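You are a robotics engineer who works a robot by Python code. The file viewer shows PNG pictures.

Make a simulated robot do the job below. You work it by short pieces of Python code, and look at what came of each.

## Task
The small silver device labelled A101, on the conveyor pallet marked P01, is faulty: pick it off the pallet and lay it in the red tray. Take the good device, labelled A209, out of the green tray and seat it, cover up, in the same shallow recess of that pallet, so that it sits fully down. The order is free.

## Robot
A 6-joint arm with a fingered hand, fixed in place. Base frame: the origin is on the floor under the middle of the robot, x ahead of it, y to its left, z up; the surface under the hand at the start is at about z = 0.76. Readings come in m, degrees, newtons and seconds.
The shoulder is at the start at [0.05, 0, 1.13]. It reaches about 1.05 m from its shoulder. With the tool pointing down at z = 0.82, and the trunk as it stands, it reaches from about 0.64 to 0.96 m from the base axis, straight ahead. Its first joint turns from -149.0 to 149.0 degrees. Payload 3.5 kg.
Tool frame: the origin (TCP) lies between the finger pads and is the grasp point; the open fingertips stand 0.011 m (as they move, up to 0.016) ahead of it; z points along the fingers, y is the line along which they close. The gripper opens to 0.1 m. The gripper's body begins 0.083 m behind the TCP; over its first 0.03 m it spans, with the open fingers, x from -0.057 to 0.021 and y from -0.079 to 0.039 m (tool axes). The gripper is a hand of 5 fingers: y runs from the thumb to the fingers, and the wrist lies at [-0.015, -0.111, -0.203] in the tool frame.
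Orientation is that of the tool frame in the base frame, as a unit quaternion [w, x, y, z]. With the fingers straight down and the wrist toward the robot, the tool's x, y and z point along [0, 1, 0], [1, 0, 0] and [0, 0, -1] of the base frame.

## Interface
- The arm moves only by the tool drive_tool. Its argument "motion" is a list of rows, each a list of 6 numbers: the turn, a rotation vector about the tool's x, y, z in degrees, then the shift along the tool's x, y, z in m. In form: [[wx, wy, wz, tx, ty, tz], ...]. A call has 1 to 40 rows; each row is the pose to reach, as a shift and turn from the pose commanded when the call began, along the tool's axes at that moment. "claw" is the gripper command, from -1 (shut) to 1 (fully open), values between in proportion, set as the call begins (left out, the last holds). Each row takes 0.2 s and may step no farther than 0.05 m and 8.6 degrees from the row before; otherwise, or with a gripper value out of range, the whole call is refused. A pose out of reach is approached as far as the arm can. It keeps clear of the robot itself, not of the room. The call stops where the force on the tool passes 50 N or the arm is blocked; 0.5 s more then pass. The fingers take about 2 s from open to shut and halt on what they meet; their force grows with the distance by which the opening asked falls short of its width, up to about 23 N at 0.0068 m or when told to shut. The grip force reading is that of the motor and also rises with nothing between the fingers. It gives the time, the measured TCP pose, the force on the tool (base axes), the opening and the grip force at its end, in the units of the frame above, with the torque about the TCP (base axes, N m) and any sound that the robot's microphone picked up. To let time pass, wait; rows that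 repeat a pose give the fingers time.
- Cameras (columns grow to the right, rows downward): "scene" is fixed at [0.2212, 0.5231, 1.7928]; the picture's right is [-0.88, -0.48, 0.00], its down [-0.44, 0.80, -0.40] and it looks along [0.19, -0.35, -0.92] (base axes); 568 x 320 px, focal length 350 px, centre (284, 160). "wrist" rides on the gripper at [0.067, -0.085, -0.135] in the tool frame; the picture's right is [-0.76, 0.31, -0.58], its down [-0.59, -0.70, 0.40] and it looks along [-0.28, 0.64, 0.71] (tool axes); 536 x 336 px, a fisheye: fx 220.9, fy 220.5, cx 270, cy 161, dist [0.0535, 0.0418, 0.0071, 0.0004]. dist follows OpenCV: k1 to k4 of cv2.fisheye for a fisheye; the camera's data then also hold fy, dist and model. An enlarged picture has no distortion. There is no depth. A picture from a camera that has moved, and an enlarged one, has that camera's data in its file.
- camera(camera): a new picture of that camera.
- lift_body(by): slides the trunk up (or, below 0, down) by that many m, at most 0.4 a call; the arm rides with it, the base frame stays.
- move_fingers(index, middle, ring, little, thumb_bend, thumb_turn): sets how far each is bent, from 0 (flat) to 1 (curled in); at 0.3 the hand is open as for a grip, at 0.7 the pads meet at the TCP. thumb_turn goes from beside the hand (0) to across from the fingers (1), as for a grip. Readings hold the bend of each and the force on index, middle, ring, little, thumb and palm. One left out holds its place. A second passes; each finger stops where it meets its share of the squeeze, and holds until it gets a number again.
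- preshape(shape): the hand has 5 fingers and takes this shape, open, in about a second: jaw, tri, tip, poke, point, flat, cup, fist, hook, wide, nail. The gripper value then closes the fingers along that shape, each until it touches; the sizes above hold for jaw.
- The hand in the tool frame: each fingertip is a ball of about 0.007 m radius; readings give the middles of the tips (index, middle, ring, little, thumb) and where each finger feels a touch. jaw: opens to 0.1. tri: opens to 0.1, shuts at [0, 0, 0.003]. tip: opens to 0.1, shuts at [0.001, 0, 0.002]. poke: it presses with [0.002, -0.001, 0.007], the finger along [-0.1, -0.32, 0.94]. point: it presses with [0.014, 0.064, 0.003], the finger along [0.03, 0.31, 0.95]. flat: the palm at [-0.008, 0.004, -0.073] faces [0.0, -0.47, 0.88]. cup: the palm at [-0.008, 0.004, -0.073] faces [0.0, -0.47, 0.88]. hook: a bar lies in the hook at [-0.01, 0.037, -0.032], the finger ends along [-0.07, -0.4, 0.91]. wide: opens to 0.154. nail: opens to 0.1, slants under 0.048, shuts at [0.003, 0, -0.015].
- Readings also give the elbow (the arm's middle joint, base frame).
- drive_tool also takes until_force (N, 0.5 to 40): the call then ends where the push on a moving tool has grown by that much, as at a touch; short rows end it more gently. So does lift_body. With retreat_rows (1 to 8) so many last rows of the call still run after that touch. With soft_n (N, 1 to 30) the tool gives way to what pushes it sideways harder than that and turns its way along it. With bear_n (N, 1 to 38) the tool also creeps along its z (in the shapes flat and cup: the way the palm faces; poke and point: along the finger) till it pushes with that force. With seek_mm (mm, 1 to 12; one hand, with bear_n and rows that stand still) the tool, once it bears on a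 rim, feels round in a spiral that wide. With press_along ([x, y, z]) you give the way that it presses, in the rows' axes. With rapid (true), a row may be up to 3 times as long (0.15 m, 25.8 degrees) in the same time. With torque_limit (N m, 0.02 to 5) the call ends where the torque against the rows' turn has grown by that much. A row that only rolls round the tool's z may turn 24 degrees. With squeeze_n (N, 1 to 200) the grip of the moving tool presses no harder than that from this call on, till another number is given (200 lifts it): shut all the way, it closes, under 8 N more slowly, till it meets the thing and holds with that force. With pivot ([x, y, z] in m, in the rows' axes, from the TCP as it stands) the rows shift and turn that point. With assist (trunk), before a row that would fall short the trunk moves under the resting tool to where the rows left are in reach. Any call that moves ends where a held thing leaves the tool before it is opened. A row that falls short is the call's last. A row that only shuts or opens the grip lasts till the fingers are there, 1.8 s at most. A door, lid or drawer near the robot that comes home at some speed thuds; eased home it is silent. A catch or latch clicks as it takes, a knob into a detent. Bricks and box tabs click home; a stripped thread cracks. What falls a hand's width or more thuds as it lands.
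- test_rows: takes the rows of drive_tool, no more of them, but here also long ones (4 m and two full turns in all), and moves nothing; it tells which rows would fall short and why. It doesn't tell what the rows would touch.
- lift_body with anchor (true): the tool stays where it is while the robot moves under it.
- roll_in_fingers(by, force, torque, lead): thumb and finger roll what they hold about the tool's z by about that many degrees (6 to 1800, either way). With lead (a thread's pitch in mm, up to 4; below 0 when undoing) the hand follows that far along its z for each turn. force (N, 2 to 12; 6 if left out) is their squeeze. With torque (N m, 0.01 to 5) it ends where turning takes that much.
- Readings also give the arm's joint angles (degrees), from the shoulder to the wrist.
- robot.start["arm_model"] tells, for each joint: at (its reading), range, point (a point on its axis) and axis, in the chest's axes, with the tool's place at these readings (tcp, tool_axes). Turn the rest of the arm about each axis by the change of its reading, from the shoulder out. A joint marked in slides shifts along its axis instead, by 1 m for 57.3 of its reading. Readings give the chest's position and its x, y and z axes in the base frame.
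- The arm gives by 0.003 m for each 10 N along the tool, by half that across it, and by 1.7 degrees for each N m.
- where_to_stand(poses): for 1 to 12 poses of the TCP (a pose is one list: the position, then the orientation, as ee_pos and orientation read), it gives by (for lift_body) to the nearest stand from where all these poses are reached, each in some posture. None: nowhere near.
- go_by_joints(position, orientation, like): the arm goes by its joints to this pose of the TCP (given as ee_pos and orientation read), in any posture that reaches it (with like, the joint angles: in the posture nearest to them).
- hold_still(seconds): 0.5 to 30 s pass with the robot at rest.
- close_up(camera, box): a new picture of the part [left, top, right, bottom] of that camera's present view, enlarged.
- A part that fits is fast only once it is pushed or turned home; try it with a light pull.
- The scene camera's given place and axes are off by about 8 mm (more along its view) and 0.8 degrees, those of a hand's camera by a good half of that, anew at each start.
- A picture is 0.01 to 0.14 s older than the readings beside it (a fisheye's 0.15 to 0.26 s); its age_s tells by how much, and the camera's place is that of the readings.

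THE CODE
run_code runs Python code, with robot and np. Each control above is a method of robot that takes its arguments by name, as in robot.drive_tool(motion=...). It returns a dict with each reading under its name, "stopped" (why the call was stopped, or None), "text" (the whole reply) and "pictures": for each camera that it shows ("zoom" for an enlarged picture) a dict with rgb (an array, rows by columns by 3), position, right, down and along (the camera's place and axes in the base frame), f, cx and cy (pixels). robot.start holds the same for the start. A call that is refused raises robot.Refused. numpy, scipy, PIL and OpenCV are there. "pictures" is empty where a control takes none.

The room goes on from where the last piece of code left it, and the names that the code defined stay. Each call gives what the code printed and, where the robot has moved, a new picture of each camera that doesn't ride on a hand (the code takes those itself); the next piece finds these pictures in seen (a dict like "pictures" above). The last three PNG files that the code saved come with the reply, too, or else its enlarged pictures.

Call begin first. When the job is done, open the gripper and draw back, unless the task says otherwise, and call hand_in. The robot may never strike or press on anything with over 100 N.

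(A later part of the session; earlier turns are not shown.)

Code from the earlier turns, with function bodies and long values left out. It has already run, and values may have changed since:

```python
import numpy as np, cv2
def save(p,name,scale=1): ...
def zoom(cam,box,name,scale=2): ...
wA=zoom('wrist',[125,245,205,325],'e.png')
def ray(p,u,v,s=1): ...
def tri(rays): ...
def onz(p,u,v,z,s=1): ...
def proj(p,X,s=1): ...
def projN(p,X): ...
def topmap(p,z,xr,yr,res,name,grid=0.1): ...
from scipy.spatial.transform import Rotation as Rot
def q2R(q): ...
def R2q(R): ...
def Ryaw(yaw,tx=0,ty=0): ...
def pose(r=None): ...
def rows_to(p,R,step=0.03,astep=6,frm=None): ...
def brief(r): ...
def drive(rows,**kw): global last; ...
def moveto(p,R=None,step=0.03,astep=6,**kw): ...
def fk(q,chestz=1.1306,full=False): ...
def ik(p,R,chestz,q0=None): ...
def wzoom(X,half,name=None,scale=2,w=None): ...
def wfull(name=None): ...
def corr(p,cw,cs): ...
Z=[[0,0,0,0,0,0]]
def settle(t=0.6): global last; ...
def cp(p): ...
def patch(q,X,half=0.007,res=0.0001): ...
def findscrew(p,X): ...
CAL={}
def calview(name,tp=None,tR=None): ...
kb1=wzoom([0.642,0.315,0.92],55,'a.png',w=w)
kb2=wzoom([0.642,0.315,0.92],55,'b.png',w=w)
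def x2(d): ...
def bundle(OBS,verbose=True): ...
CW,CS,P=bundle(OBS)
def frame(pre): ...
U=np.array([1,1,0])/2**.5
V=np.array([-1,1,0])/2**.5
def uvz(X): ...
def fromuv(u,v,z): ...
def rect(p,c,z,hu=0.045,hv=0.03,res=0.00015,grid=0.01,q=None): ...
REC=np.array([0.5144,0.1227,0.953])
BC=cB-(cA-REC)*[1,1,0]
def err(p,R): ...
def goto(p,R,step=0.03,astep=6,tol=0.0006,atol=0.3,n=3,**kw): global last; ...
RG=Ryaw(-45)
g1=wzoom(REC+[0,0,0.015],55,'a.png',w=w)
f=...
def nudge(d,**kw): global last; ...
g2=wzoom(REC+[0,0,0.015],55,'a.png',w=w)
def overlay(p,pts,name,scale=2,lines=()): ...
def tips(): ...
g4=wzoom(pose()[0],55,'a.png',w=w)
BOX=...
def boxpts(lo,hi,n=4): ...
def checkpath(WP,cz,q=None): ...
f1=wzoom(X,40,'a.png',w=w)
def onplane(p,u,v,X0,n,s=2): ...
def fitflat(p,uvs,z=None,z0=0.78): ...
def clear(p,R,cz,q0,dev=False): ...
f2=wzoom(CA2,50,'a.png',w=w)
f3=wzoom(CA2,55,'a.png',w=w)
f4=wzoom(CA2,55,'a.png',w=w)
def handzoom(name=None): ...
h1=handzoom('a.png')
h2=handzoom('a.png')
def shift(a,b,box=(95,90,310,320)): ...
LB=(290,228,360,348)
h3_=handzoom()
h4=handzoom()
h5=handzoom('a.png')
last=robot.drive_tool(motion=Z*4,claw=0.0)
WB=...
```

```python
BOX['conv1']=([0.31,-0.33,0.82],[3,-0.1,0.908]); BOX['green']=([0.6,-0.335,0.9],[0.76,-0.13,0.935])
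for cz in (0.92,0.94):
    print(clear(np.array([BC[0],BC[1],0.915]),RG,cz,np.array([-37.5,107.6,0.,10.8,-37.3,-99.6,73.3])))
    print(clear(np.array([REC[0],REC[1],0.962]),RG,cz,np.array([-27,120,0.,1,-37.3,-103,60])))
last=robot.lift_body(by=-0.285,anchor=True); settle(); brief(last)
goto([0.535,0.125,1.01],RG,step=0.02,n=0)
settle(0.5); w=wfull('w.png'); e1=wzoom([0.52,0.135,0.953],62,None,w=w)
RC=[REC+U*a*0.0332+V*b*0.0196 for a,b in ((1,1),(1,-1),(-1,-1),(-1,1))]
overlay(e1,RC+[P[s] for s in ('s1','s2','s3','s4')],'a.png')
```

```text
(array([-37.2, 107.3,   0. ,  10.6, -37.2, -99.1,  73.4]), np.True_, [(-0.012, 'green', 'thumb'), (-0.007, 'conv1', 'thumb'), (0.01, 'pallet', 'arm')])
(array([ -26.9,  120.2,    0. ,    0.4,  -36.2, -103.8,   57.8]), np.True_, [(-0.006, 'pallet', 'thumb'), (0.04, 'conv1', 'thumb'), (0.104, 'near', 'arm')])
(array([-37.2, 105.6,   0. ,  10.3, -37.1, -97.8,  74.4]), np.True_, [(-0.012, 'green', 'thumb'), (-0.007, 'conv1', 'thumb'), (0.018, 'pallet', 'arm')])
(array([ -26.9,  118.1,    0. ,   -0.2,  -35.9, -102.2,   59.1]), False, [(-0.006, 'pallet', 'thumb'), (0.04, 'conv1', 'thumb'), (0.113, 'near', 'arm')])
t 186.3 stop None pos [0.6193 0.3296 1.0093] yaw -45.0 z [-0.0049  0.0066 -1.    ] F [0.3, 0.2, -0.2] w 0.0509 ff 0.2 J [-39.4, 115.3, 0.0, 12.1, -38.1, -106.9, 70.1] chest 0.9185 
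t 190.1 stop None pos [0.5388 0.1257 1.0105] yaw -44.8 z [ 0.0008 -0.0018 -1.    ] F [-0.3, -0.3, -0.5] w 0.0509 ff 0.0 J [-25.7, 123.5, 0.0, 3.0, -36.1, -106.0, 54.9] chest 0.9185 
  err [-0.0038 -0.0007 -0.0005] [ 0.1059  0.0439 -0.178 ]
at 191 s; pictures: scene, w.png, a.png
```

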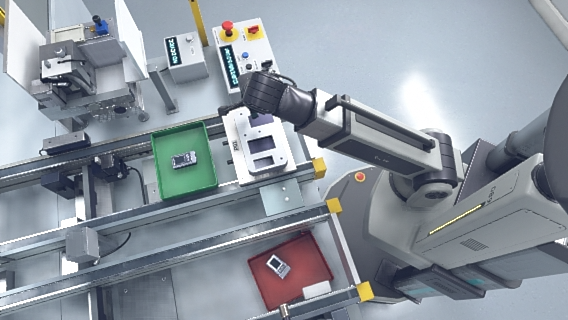

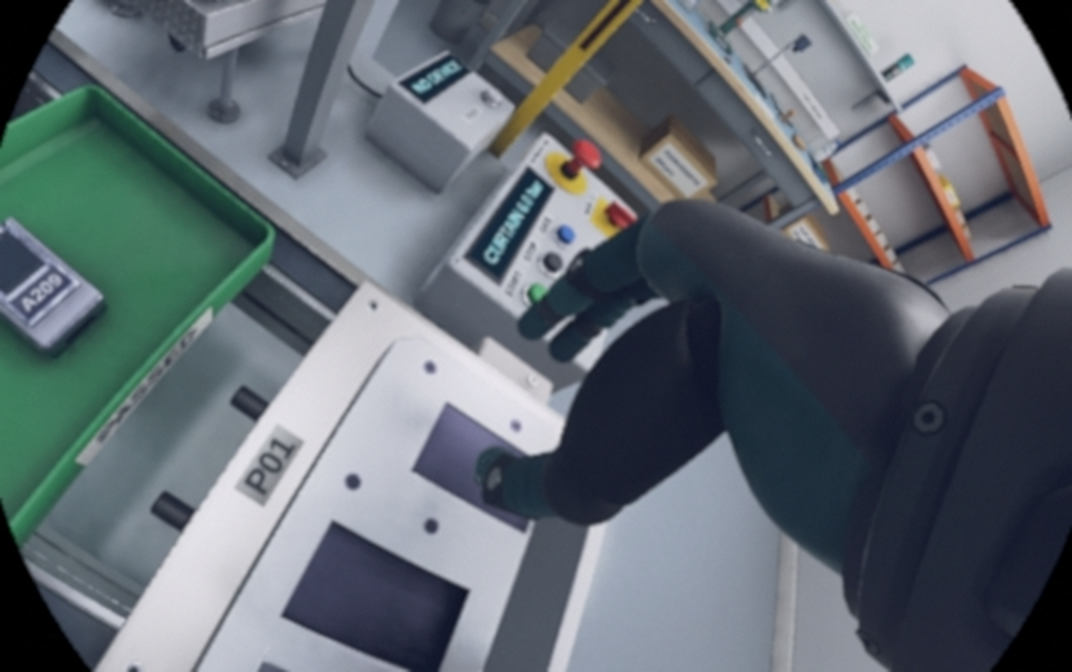

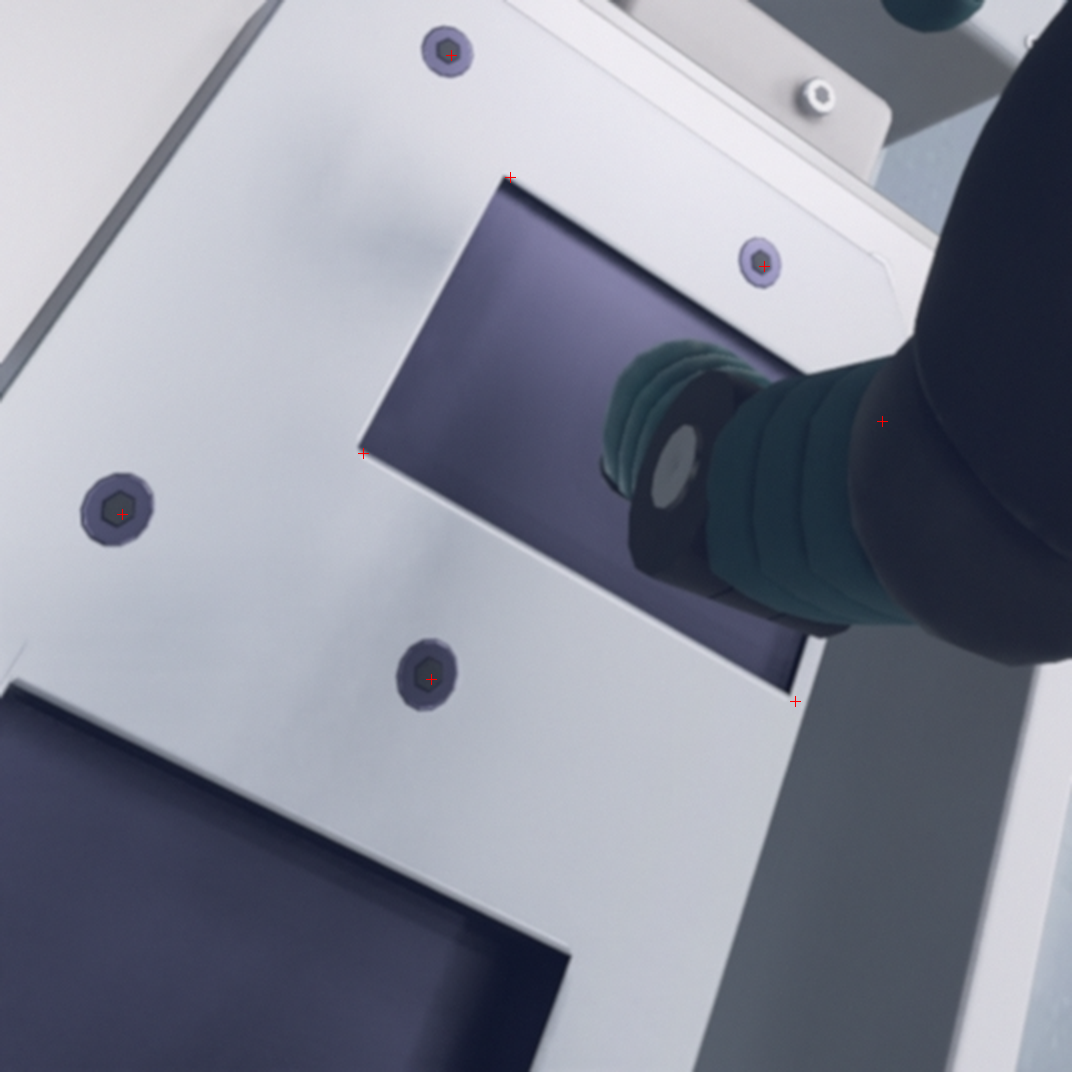

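```python
SV=[v[0] for v in CAL.values()]+[g1,g2,g4,f1,f2,f3,f4,h1,h2,h3_,h4,h5,e1,kb1,kb2,wA]
def camM(p):
    M=np.stack([p['right'],p['down'],p['along']],1); Uu,_,Vt=np.linalg.svd(M); return Uu@Vt
RTC=Rot.from_matrix([a['tool'][1].T@camM(a) for a in SV]).mean().as_matrix()
def toolR(p): return camM(p)@RTC.T
TT=np.array([toolR(a).T@(a['position']-a['tool'][0]) for a in SV]); TTC=TT.mean(0); print(TTC,TT.std(0))
def camtool(p): R=toolR(p); return p['position']-R@TTC,R
def finepose():
    p=robot.camera(camera='wrist')['pictures']['wrist']; return camtool(p)
def fine(p,R,step=0.004,**kw):
    global last
    last=robot.drive_tool(motion=rows_to(p,R,step,3,frm=finepose()),**kw); st=last['stopped']; settle(0.5)
    pp,RR=finepose(); print('fine',pp,'err',np.array(p)-pp,np.degrees(Rot.from_matrix(R@RR.T).as_rotvec()),st); return st
goto([0.60,0.26,1.0],RG,step=0.02,n=0)
last=robot.lift_body(by=0.07,anchor=True); settle(); brief(last)
goto([BC[0],BC[1],0.975],RG,step=0.02,n=0)
fine([BC[0],BC[1],0.945],RG,step=0.006)
w=wfull('w.png'); n1=wzoom(BC,55,None,w=w)
overlay(n1,[P[k] for k in ('B_TL','B_TR','B_BL','B_BR')],'a.png')
```

```text
[ 0.0669 -0.0854 -0.1349] [0.0007 0.0014 0.0008]
t 193.3 stop None pos [0.5993 0.2615 0.9985] yaw -44.8 z [ 0.0008 -0.0018 -1.    ] F [-0.6, -0.4, 0.6] w 0.0509 ff 0.0 J [-35.4, 116.5, 0.0, 8.7, -37.9, -105.5, 66.2] chest 0.9185 
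  err [ 0.0007 -0.0015  0.0015] [ 0.1059  0.0439 -0.178 ]
t 195.7 stop None pos [0.5995 0.2615 0.9985] yaw -44.8 z [ 0.0008 -0.0018 -1.    ] F [0.1, -0.2, -0.2] w 0.0509 ff 0.1 J [-35.4, 110.5, 0.0, 7.1, -37.0, -100.6, 70.0] chest 0.9902 
t 197.5 stop None pos [0.6449 0.3171 0.9738] yaw -44.8 z [ 0.0008 -0.0018 -1.    ] F [0.0, -0.6, -0.7] w 0.0509 ff 0.0 J [-37.1, 106.5, 0.0, 10.5, -36.9, -98.4, 73.8] chest 0.9902 
  err [ 0.0005 -0.0006  0.0012] [ 0.1059  0.0439 -0.178 ]
fine [0.6457 0.3146 0.9433] err [-0.0002  0.0019  0.0017] [-0.0533 -0.0678 -0.0098] None
at 200 s; pictures: scene, w.png, a.png
```

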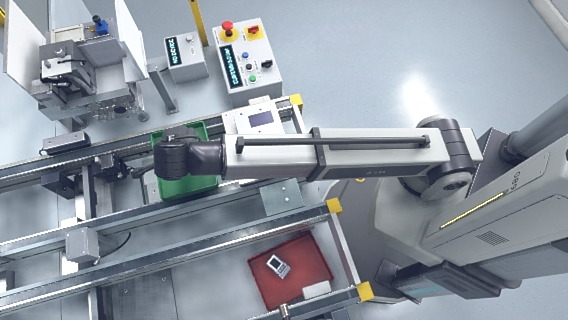

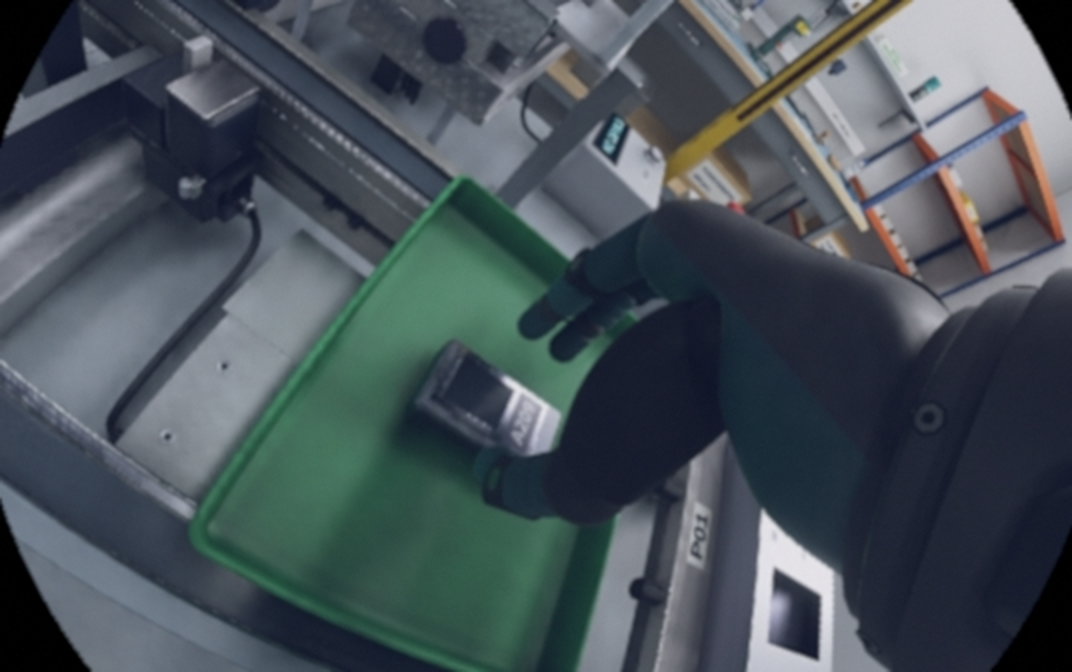

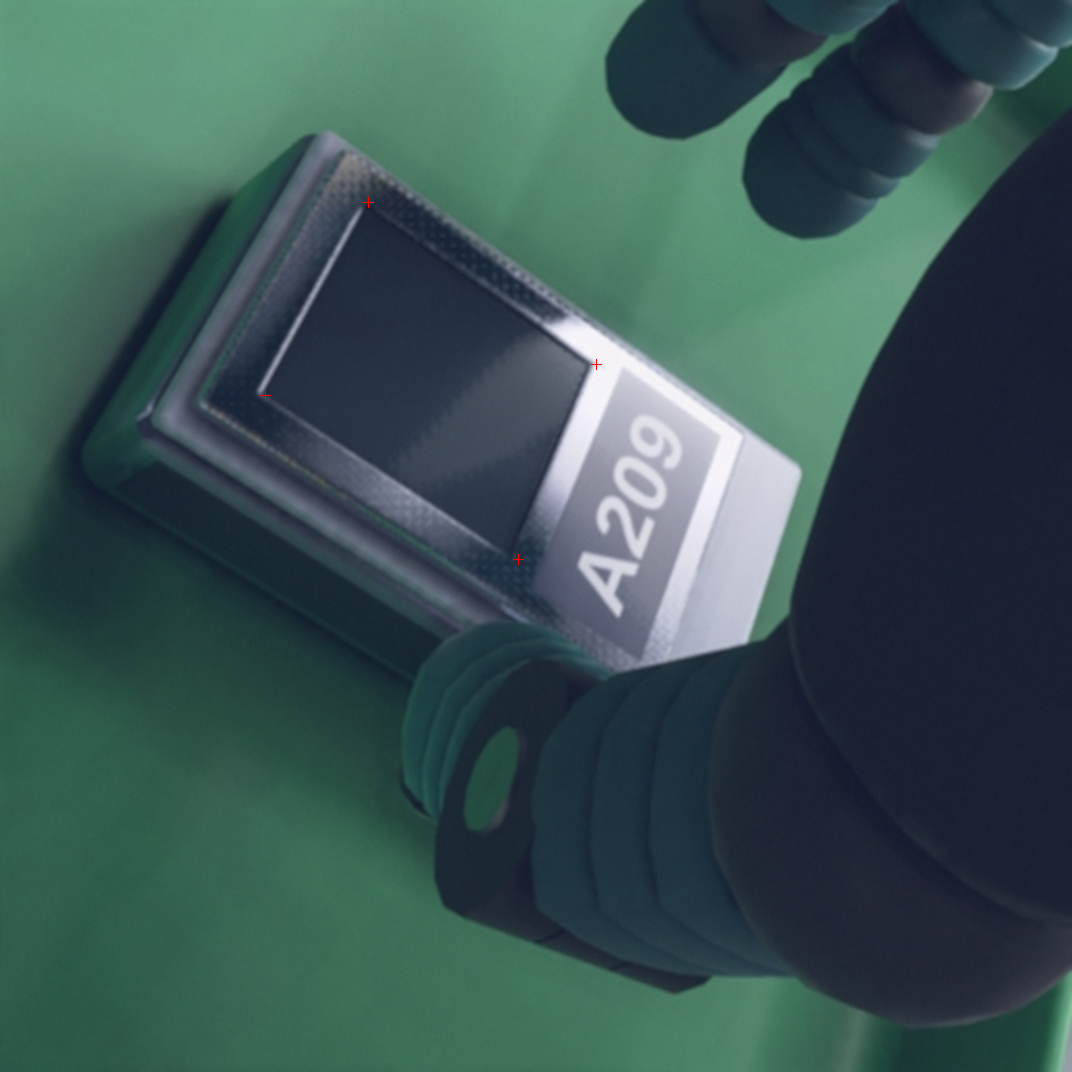

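```python
p0,R_=finepose(); print(p0)
acc=np.zeros(3)
for d in ([0,0,0.004],[0,0,0.004],[0,0,-0.004],[0,0,-0.004],[0,0.002,0],[0,0.001,0],[0,-0.001,0],[0.001,0,0],[-0.001,0,0],[0,0,-0.002],[0,0,-0.002]):
    dd=RG.T@np.array(d); last=robot.drive_tool(motion=[[0,0,0]+[float(x) for x in dd]]); settle(0.5); acc+=d
    pp,RR=finepose(); print(d,'dev from sum of commands mm',np.round((pp-p0-acc)*1000,2),'reading',np.round((pose()[0]-p0-acc)*1000,1))
```

```text
[0.6457 0.3146 0.9433]
[0, 0, 0.004] dev from sum of commands mm [0.38 0.12 1.9 ] reading [-0.8 -0.2  3.1]
[0, 0, 0.004] dev from sum of commands mm [-1.25 -1.09  1.08] reading [-1.  -1.3  0.8]
[0, 0, -0.004] dev from sum of commands mm [-1.75 -0.43  2.06] reading [-2.1 -0.6  1.3]
[0, 0, -0.004] dev from sum of commands mm [-0.08  0.23  2.44] reading [-1.4  1.2  0.6]
[0, 0.002, 0] dev from sum of commands mm [-0.77 -0.85  2.46] reading [-1.6 -0.2  1.6]
[0, 0.001, 0] dev from sum of commands mm [-0.65  0.    3.01] reading [-1.7 -0.9  3.1]
[0, -0.001, 0] dev from sum of commands mm [-1.36  0.36  4.35] reading [-0.7  0.4  4.3]
[0.001, 0, 0] dev from sum of commands mm [-0.87 -0.77  0.81] reading [-1.3  0.4  2.2]
[-0.001, 0, 0] dev from sum of commands mm [-0.22  0.29  1.76] reading [-1.8 -0.5  2.8]
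[0, 0, -0.002] dev from sum of commands mm [-0.43  0.44  1.93] reading [-0.5  0.4  2.3]
[0, 0, -0.002] dev from sum of commands mm [-1.92  0.32  1.67] reading [-0.3  1.1  1.1]
at 211 s; pictures: scene
```

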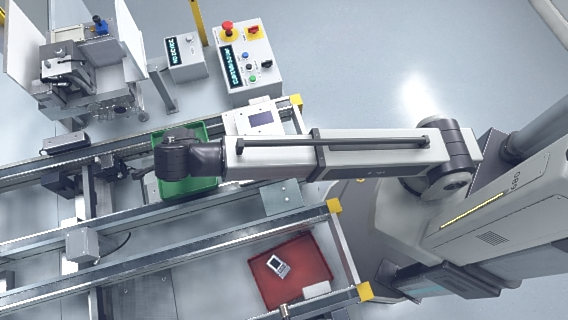

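```python
CMD=np.array([0.6449,0.3165,0.9414])
def cmove(p,step=0.004,wait=0.5,**kw):
    global last,CMD
    d=np.array(p,float)-CMD; dd=RG.T@d; n=int(max(1,np.ceil(np.linalg.norm(d)/step)))
    last=robot.drive_tool(motion=[[0,0,0]+[float(x) for x in dd*(i+1)/n] for i in range(n)],**kw); st=last['stopped']; txt=last['text']
    if wait: settle(wait)
    pp,RR=finepose()
    if st: 
        t=np.clip((pp-CMD)@d/(d@d),0,1); CMD=CMD+d*t; print('STOP',st[:70])
    else: CMD=np.array(p,float)
    print('t',last['time'],'cmd',CMD,'dev mm',np.round((pp-CMD)*1000,1),'F',last.get('mean force'),'ff',last['finger forces'],'w',last['grip_width'],'heard' in txt)
    return st,pp
GB=BC+U*0.0003+RG[:,1]*0.0022
cmove([GB[0],GB[1],0.938])
cmove([GB[0],GB[1],0.922],until_force=4)
st,pp=cmove([GB[0],GB[1],0.910],step=0.001,until_force=3)
```

```text
t 212.0 cmd [0.6472 0.3151 0.938 ] dev mm [-1.8  0.3  0.1] F [0.05, -0.31, -0.36] ff [0.0, 0.1, 0.1, 0.0, 0.1, 0.0] w 0.0509 False
t 213.8 cmd [0.6472 0.3151 0.922 ] dev mm [-0.1  0.  -1. ] F [-0.19, 0.08, 0.1] ff [0.0, 0.1, 0.1, 0.0, 0.0, 0.0] w 0.0509 False
STOP stopped in row 9: the force on the tool changed by as much as was aske
t 216.6 cmd [0.6472 0.3151 0.9162] dev mm [-0.4  1.8  0. ] F [0.37, -0.13, 1.48] ff [0.0, 0.0, 0.1, 0.0, 2.4, 0.0] w 0.0505 False
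at 217 s; pictures: scene
```

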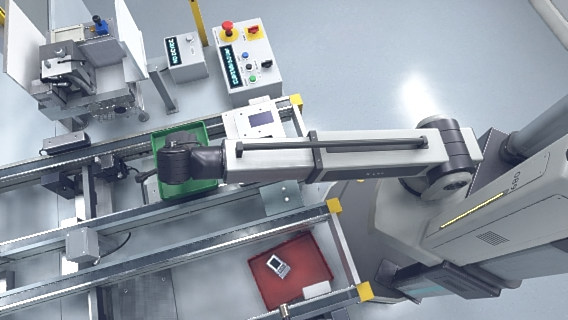

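```python
print(last['text'])
st,pp=cmove(CMD+[0,0,0.0013])
n2=handzoom(); overlay(n2,[P[k] for k in ('B_TL','B_TR','B_BL','B_BR')],'a.png')
```

```text
time: 216.6
ee_pos: [0.6473, 0.3156, 0.9161]
orientation: [0.0, 0.923, 0.384, 0.0]
force: [-0.1, 0.4, 2.1]
mean force: [0.37, -0.13, 1.48]
torque: [0.08, 0.03, -0.03]
grip_width: 0.0505
finger_force: 0.2
shape: tri
bend: [0.5, 0.5, 0.94, 0.96, 0.5, 1.0]
finger forces: [0.0, 0.0, 0.1, 0.0, 2.4, 0.0]
fingertips: [[0.009, 0.0316, 0.0037], [-0.0093, 0.0316, 0.0041], [-0.0233, -0.0156, -0.0407], [-0.0327, -0.0163, -0.0496], [0.0003, -0.0328, 0.0033]]
touch: [-, -, -, -, [0.004, -0.0356, 0.0121]]
joint angles: [-36.9, 101.5, 0.0, 9.7, -36.5, -94.3, 76.6]
elbow: [0.4817, 0.3232, 1.1015]
trunk travel left (down, up): [-0.485, 0.225]
chest position: [-0.0007, 0.0014, 0.9902]
chest axes: [[1.0, 0.0, 0.0008], [0.0, 1.0, -0.0014], [-0.0008, 0.0014, 1.0]]
t 217.8 cmd [0.6472 0.3151 0.9175] dev mm [ 0.1 -0.2 -0.7] F [-0.13, -0.05, -0.07] ff [0.0, 0.0, 0.1, 0.1, 0.0, 0.0] w 0.0509 False
at 218 s; pictures: scene, a.png
```

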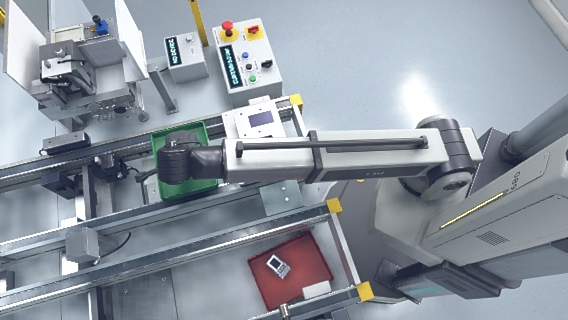

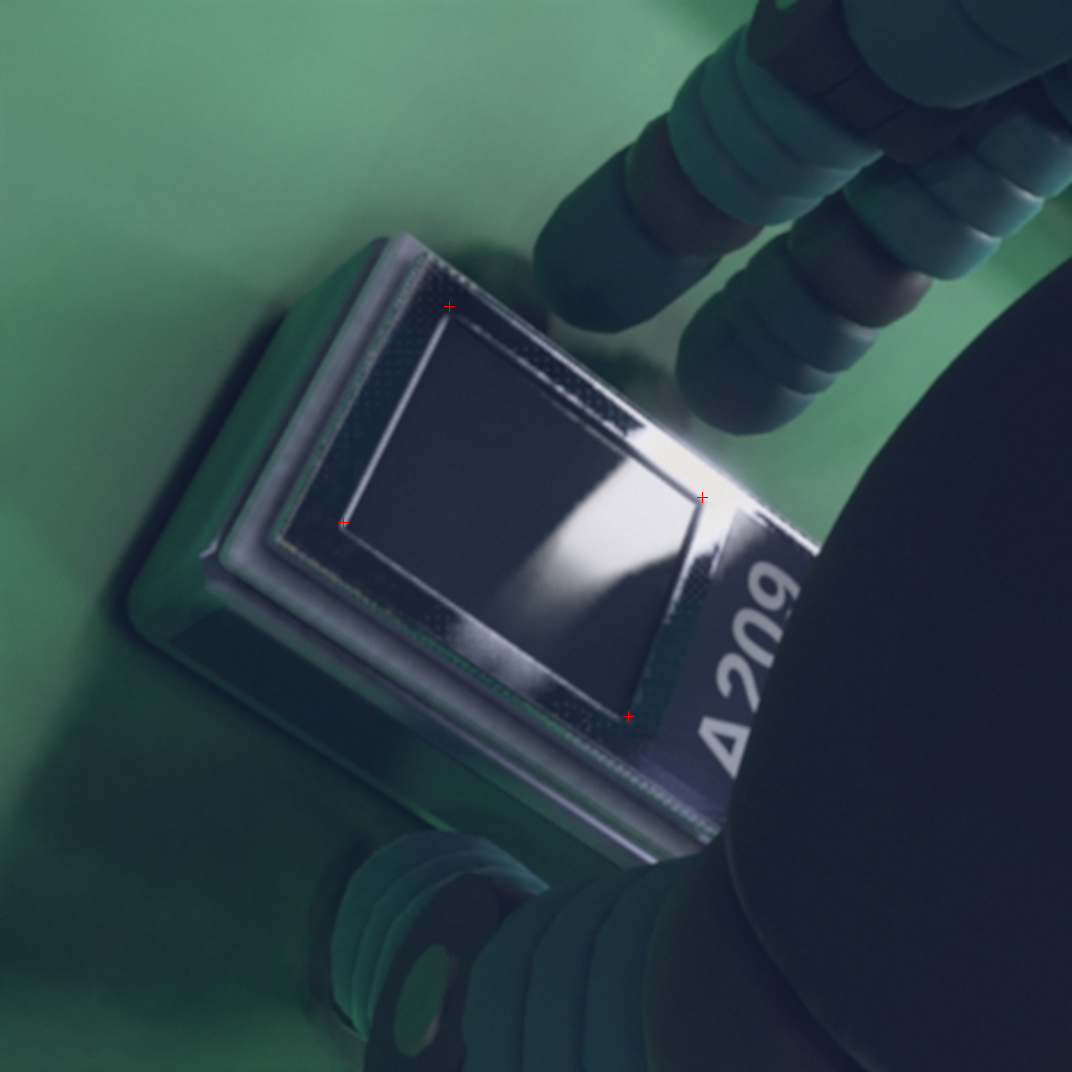

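```python
last=robot.drive_tool(motion=Z*4,claw=-1,squeeze_n=14); settle(0.6); print(last['text'])
n3=handzoom(); overlay(n3,[P[k] for k in ('B_TL','B_TR','B_BL','B_BR')],'a.png'); print(camtool(n3)[0])
```

```text
time: 220.7
ee_pos: [0.6488, 0.3154, 0.9167]
orientation: [0.001, 0.923, 0.384, 0.0]
force: [-0.4, -0.6, -0.7]
mean force: [-0.09, 0.06, 0.14]
torque: [0.02, -0.02, 0.01]
grip_width: 0.0279
finger_force: 14.3
shape: tri
bend: [0.6, 0.61, 1.0, 1.0, 0.55, 1.0]
finger forces: [7.6, 5.9, 0.0, 0.0, 13.9, 0.0]
fingertips: [[0.0095, 0.0184, 0.0037], [-0.0085, 0.0196, 0.0044], [-0.0223, -0.0188, -0.0545], [-0.0315, -0.017, -0.0625], [-0.0009, -0.0268, 0.0022]]
touch: [[0.009, 0.0134, 0.0039], [-0.0088, 0.0139, 0.0034], -, -, [-0.001, -0.0227, 0.0033]]
joint angles: [-36.8, 101.6, 0.0, 9.7, -36.6, -94.4, 76.5]
elbow: [0.4819, 0.322, 1.1]
trunk travel left (down, up): [-0.485, 0.225]
chest position: [-0.0006, 0.0015, 0.9902]
chest axes: [[1.0, 0.0, 0.0007], [0.0, 1.0, -0.0015], [-0.0007, 0.0015, 1.0]]
[0.6474 0.315  0.9168]
at 221 s; pictures: scene, a.png
```

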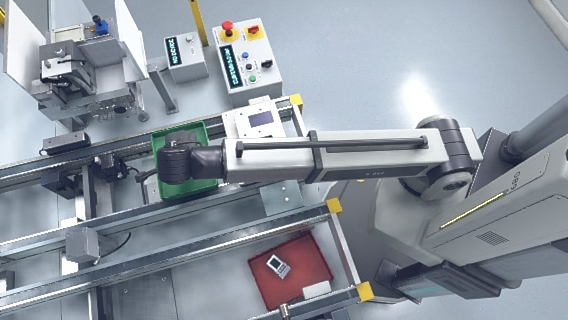

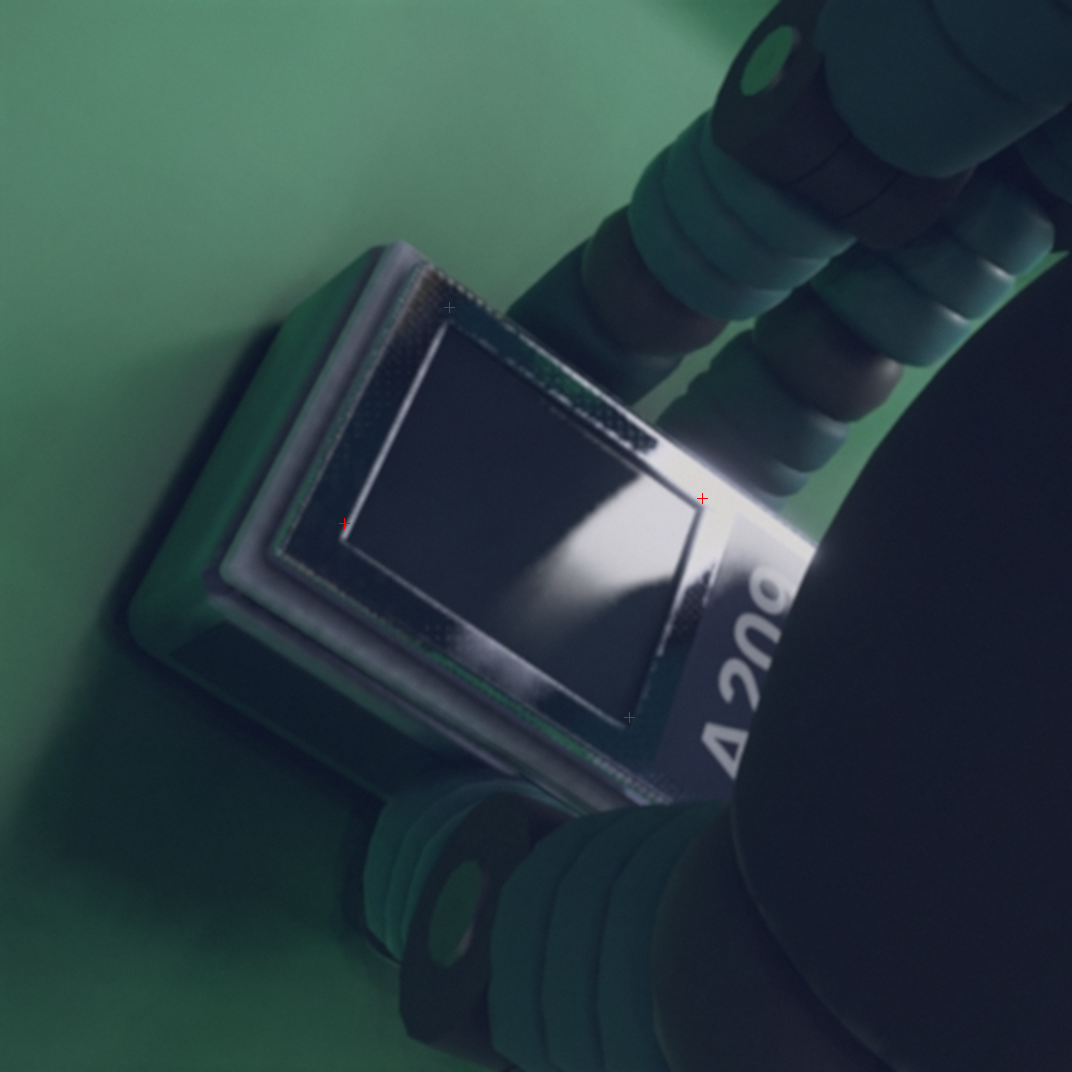

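```python
cb,hb=fitflat(n3,[(341,539),(447,323),(702,507),(628,729)],0.924)
_=fitflat(n2,[(341,526),(449,312),(702,503),(627,722)],0.924)
_=fitflat(g2,[(243,381),(349,175),(594,358),(518,569)],0.9708)
tp,tR=camtool(n3); OFF=tR.T@(cb-tp); yawT=np.degrees(np.arctan2(tR[1,0],tR[0,0])); print('OFF',OFF,'tool x heading',yawT,'dev',hb)
st,pp=cmove(CMD+[0,0,0.006],step=0.002,wait=0.5)
n4=handzoom(); SB=(150,140,345,375); print(shift(n3,n4,SB),shift(n3,n4,(345,280,380,385)))
print(last['text'])
```

```text
centre [0.6445 0.3169 0.924 ] [ 0.6799 -0.2316  0.924 ] heading 45.74557294507283 res [ 1.7  1.4  0.4 -0.9  0.4 -0.7 -2.6  0.1]
centre [0.645  0.3168 0.924 ] [ 0.6801 -0.2321  0.924 ] heading 44.8645294733517 res [ 1.6  1.6  1.2  1.3  1.  -1.8 -4.1 -1. ]
centre [0.5142 0.1231 0.9708] [ 0.4506 -0.2766  0.9708] heading 44.880921721704695 res [ 0.   0.2 -0.8 -0.6  1.8 -0.6 -0.7  0.8]
OFF [-0.0006 -0.0035 -0.0072] tool x heading 45.05786645132062 dev 45.74557294507283
t 222.2 cmd [0.6472 0.3151 0.9235] dev mm [ 0.5 -0.9 -0.1] F [0.0, -0.02, -0.44] ff [7.8, 6.0, 0.0, 0.0, 13.7, 0.0] w 0.0279 False
(array([0, 0]), 1.0) (array([0, 0]), 0.99)
time: 222.2
ee_pos: [0.6465, 0.3158, 0.9243]
orientation: [0.001, 0.923, 0.384, 0.0]
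force: [-0.5, 0.3, -1.7]
mean force: [0.0, -0.02, -0.44]
torque: [0.0, 0.01, 0.01]
grip_width: 0.0279
finger_force: 13.6
shape: tri
bend: [0.6, 0.61, 1.0, 1.0, 0.55, 1.0]
finger forces: [7.8, 6.0, 0.0, 0.0, 13.7, 0.0]
fingertips: [[0.0095, 0.0184, 0.0037], [-0.0085, 0.0196, 0.0044], [-0.0223, -0.0188, -0.0545], [-0.0315, -0.017, -0.0625], [-0.0009, -0.0268, 0.0022]]
touch: [[0.0095, 0.015, 0.0043], [-0.0088, 0.0139, 0.0038], -, -, [-0.0003, -0.0212, 0.003]]
joint angles: [-36.8, 102.1, 0.0, 9.8, -36.6, -94.8, 76.2]
elbow: [0.4782, 0.321, 1.1078]
trunk travel left (down, up): [-0.485, 0.225]
chest position: [-0.0006, 0.0015, 0.9902]
chest axes: [[1.0, 0.0, 0.0007], [0.0, 1.0, -0.0015], [-0.0007, 0.0015, 1.0]]
at 222 s; pictures: scene, 365_zoom.png
```

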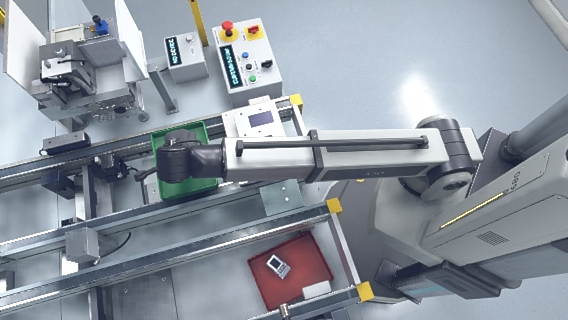

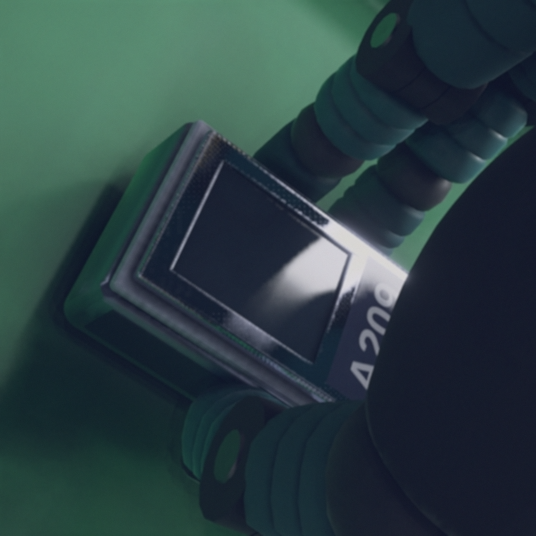

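```python
last=robot.drive_tool(motion=[[0,0,0.85*(i+1)/4,0,0,-0.0365*(i+1)/4] for i in range(4)]); assert not last['stopped'],last['text']
CMD=CMD+[0,0,0.0365]; RG=Ryaw(-45.8)
last=robot.lift_body(by=-0.075,anchor=True); assert not last['stopped'],last['text']; brief(last)
n5=handzoom(); s5=shift(n3,n5,SB); print(s5,last['grip_width'])
assert np.abs(s5[0]).max()<=6
TGT=np.array([0.5143,0.1229,0])-RG@OFF*[1,1,0]; print('TGT',TGT)
way=[np.r_[CMD[:2],0.975],np.r_[CMD[:2]+(TGT[:2]-CMD[:2])*0.03,0.988]]+[np.r_[CMD[:2]+(TGT[:2]-CMD[:2])*t,0.99] for t in (0.1,0.2,0.32,0.44,0.56,0.68,0.8,0.9,0.97)]+[np.r_[TGT[:2],0.985],np.r_[TGT[:2],0.979],np.r_[TGT[:2],0.974]]
rows=[[0,0,0]+[float(x) for x in RG.T@(p_-CMD)] for p_ in way]
t=robot.test_rows(motion=rows)['text']; assert 'every row' in t,t
last=robot.drive_tool(motion=rows); print(last['stopped']); CMD=way[-1]; settle(0.5); brief(last)
n6=handzoom(); print(shift(n3,n6,SB),'dev',(camtool(n6)[0]-CMD)*1000)
overlay(n6,RC+[P[s] for s in ('s1','s2','s3','s4')],'a.png')
w=wfull(); n7=wzoom([0.528,0.14,0.953],70,None,w=w)
print({s:(np.round(np.array(f[0])-proj(cp(n7),P[s],2),1) if (f:=findscrew(n7,P[s])) else None) for s in ('s1','s3','s4')})
tp,tR=camtool(n7); dc=tp+tR@OFF; print('device centre',dc,'heading',np.degrees(np.arctan2(tR[1,0],tR[0,0]))+0.69)
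```

```text
t 225.2 stop None pos [0.6463 0.3141 0.9602] yaw -45.8 z [ 0.0015 -0.0037 -1.    ] F [-0.6, -0.5, -0.5] w 0.0279 ff 14.4 J [-36.9, 111.1, 0.0, 11.7, -37.7, -102.6, 71.5] chest 0.917 
(array([0, 0]), 0.96) 0.0279
TGT [0.5172 0.1209 0.    ]
None
t 228.7 stop None pos [0.5171 0.1197 0.9751] yaw -46.0 z [ 0.0008 -0.0019 -1.    ] F [-0.3, 0.2, -1.1] w 0.028 ff 13.5 J [-26.5, 121.5, 0.0, 1.0, -36.5, -105.2, 57.4] chest 0.917 
(array([0, 0]), 0.86) dev [-0.6517 -0.2209  0.7437]
{'s1': array([0.7, 3.6]), 's3': array([3.2, 1.4]), 's4': array([4.3, 3.7])}
device centre [0.5137 0.1227 0.9819] heading 44.84302718111403
at 229 s; pictures: scene, a.png
```

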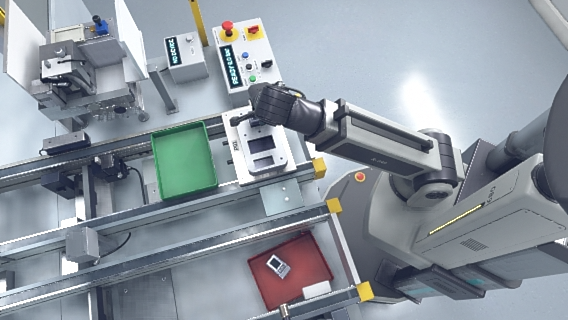

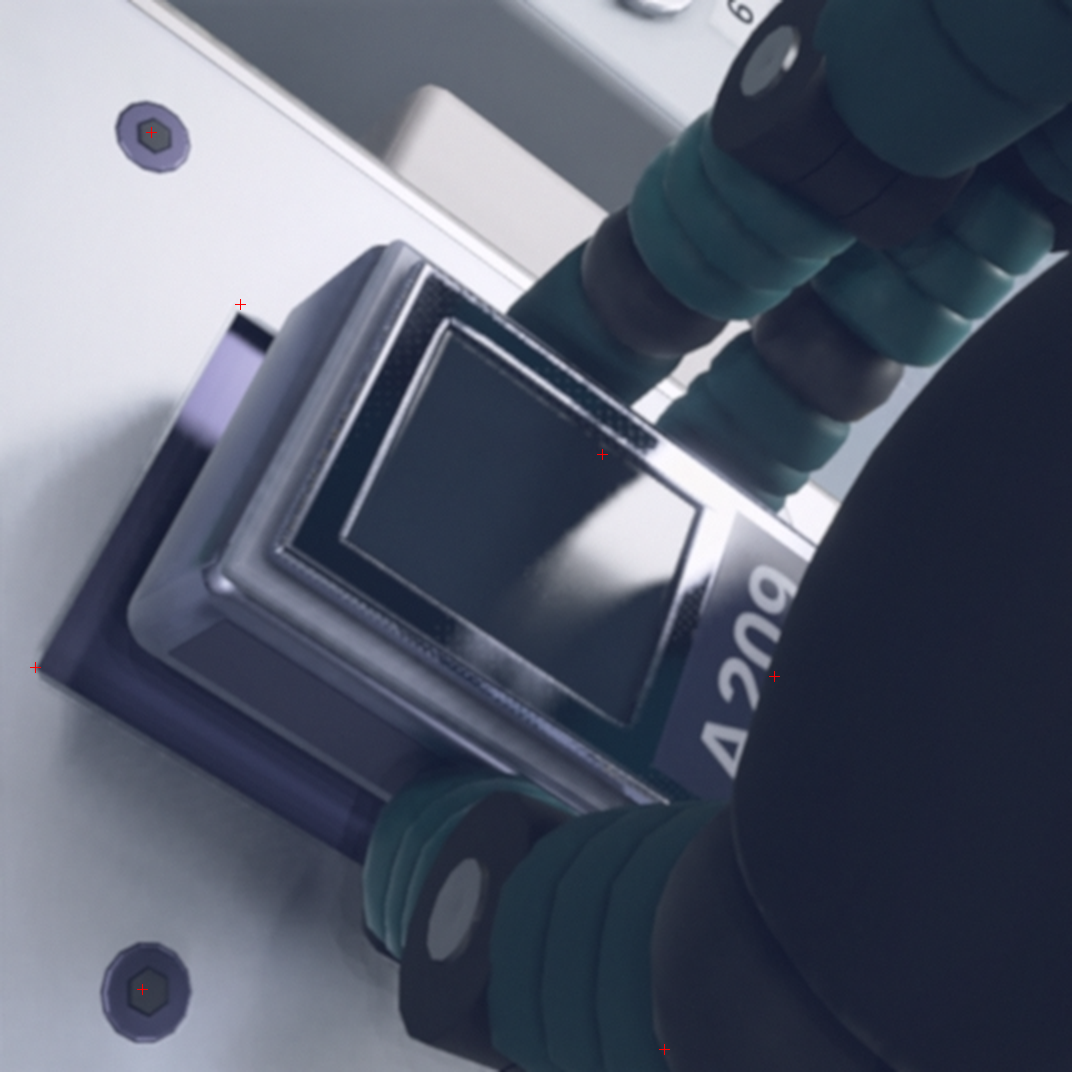

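```python
st,pp=cmove([CMD[0],CMD[1],0.959],step=0.001,until_force=4)
print(last['text'])
n8=handzoom(); print(shift(n3,n8,SB)); tp,tR=camtool(n8); print('TCP',tp,'device top centre',tp+tR@OFF)
overlay(n8,RC+[P[s] for s in ('s1','s3','A_TL','A_TR','A_BL','A_BR')],'a.png')
```

```text
STOP stopped in row 14: the force on the tool changed by as much as was ask
t 232.5 cmd [0.5172 0.1209 0.9645] dev mm [-1.2 -0.3  0. ] F [0.22, 0.27, 0.49] ff [8.0, 6.0, 0.0, 0.0, 14.7, 0.0] w 0.028 False
time: 232.5
ee_pos: [0.5166, 0.1213, 0.964]
orientation: [0.001, 0.927, 0.375, 0.0]
force: [-0.2, 0.1, 0.7]
mean force: [0.22, 0.27, 0.49]
torque: [-0.01, 0.01, 0.02]
grip_width: 0.028
finger_force: 13.8
shape: tri
bend: [0.6, 0.6, 1.0, 1.0, 0.55, 1.0]
finger forces: [8.0, 6.0, 0.0, 0.0, 14.7, 0.0]
fingertips: [[0.0095, 0.0184, 0.0037], [-0.0085, 0.0196, 0.0044], [-0.0223, -0.0188, -0.0545], [-0.0315, -0.017, -0.0625], [-0.0003, -0.0266, 0.0036]]
touch: [[0.0091, 0.0134, 0.004], [-0.0085, 0.0146, 0.0043], -, -, [-0.0001, -0.0219, 0.0034]]
joint angles: [-26.6, 120.4, 0.0, 0.7, -36.3, -104.4, 58.1]
elbow: [0.3516, 0.1517, 1.1155]
trunk travel left (down, up): [-0.413, 0.297]
chest position: [0.0002, 0.0007, 0.917]
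chest axes: [[1.0, 0.0, 0.001], [0.0, 1.0, -0.001], [-0.001, 0.001, 1.0]]
(array([ 0, -1]), 0.88)
TCP [0.516  0.1206 0.9645] device top centre [0.5131 0.1227 0.9717]
at 232 s; pictures: scene, a.png
```

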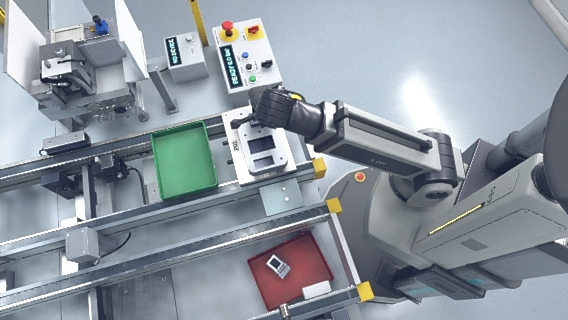

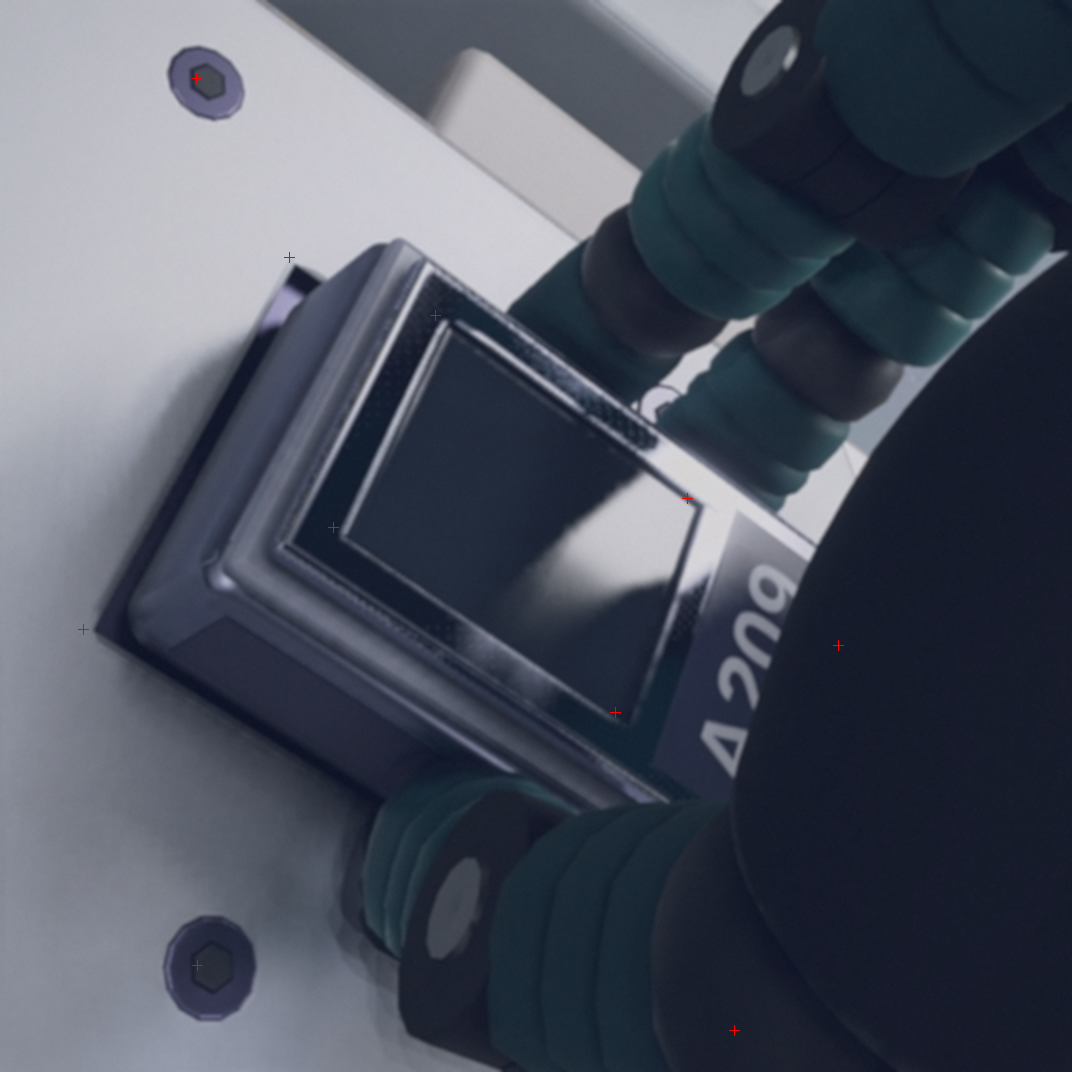

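```python
last=robot.drive_tool(motion=Z*4,claw=-1,squeeze_n=3); settle(0.5); print(last['finger forces'],last['mean force'])
last=robot.drive_tool(motion=Z*4,claw=0.05); print('heard' in last['text'],last['stopped']); settle(0.6); print(last['finger forces'],last['mean force'],last['grip_width'])
n9=handzoom(); overlay(n9,RC+[P[s] for s in ('s1','s2','s3','A_TL','A_TR','A_BL','A_BR')],'a.png')
st,pp=cmove([CMD[0],CMD[1],1.005],step=0.005)
RG=Ryaw(-45)
goto([0.52,0.10,1.03],RG,n=0); settle(0.5)
w=wfull(); v2=wzoom([0.532,0.143,0.951],68,None,w=w)
overlay(v2,RC+[P[s] for s in ('s1','s2','s3','s4','A_TL','A_TR','A_BL','A_BR')],'b.png')
```

```text
[3.1, 1.8, 0.1, 0.0, 5.1, 0.0] [0.09, -0.03, 1.07]
False None
[0.0, 0.1, 0.0, 0.0, 0.3, 0.1] [0.29, 0.09, -0.07] 0.0559
t 240.3 cmd [0.5172 0.1209 1.005 ] dev mm [-0.5  0.6  0. ] F [0.33, -0.07, -0.13] ff [0.0, 0.1, 0.1, 0.0, 0.1, 0.1] w 0.0559 False
t 241.7 stop None pos [0.5218 0.0996 1.0302] yaw -45.1 z [ 0.0011  0.0026 -1.    ] F [0.7, -0.6, -0.4] w 0.0559 ff 0.1 J [-23.3, 126.9, 0.0, 2.5, -35.8, -107.7, 51.4] chest 0.917 
  err [-0.0018  0.0004 -0.0002] [-0.1497  0.062   0.0776]
at 242 s; pictures: scene, a.png, b.png
```

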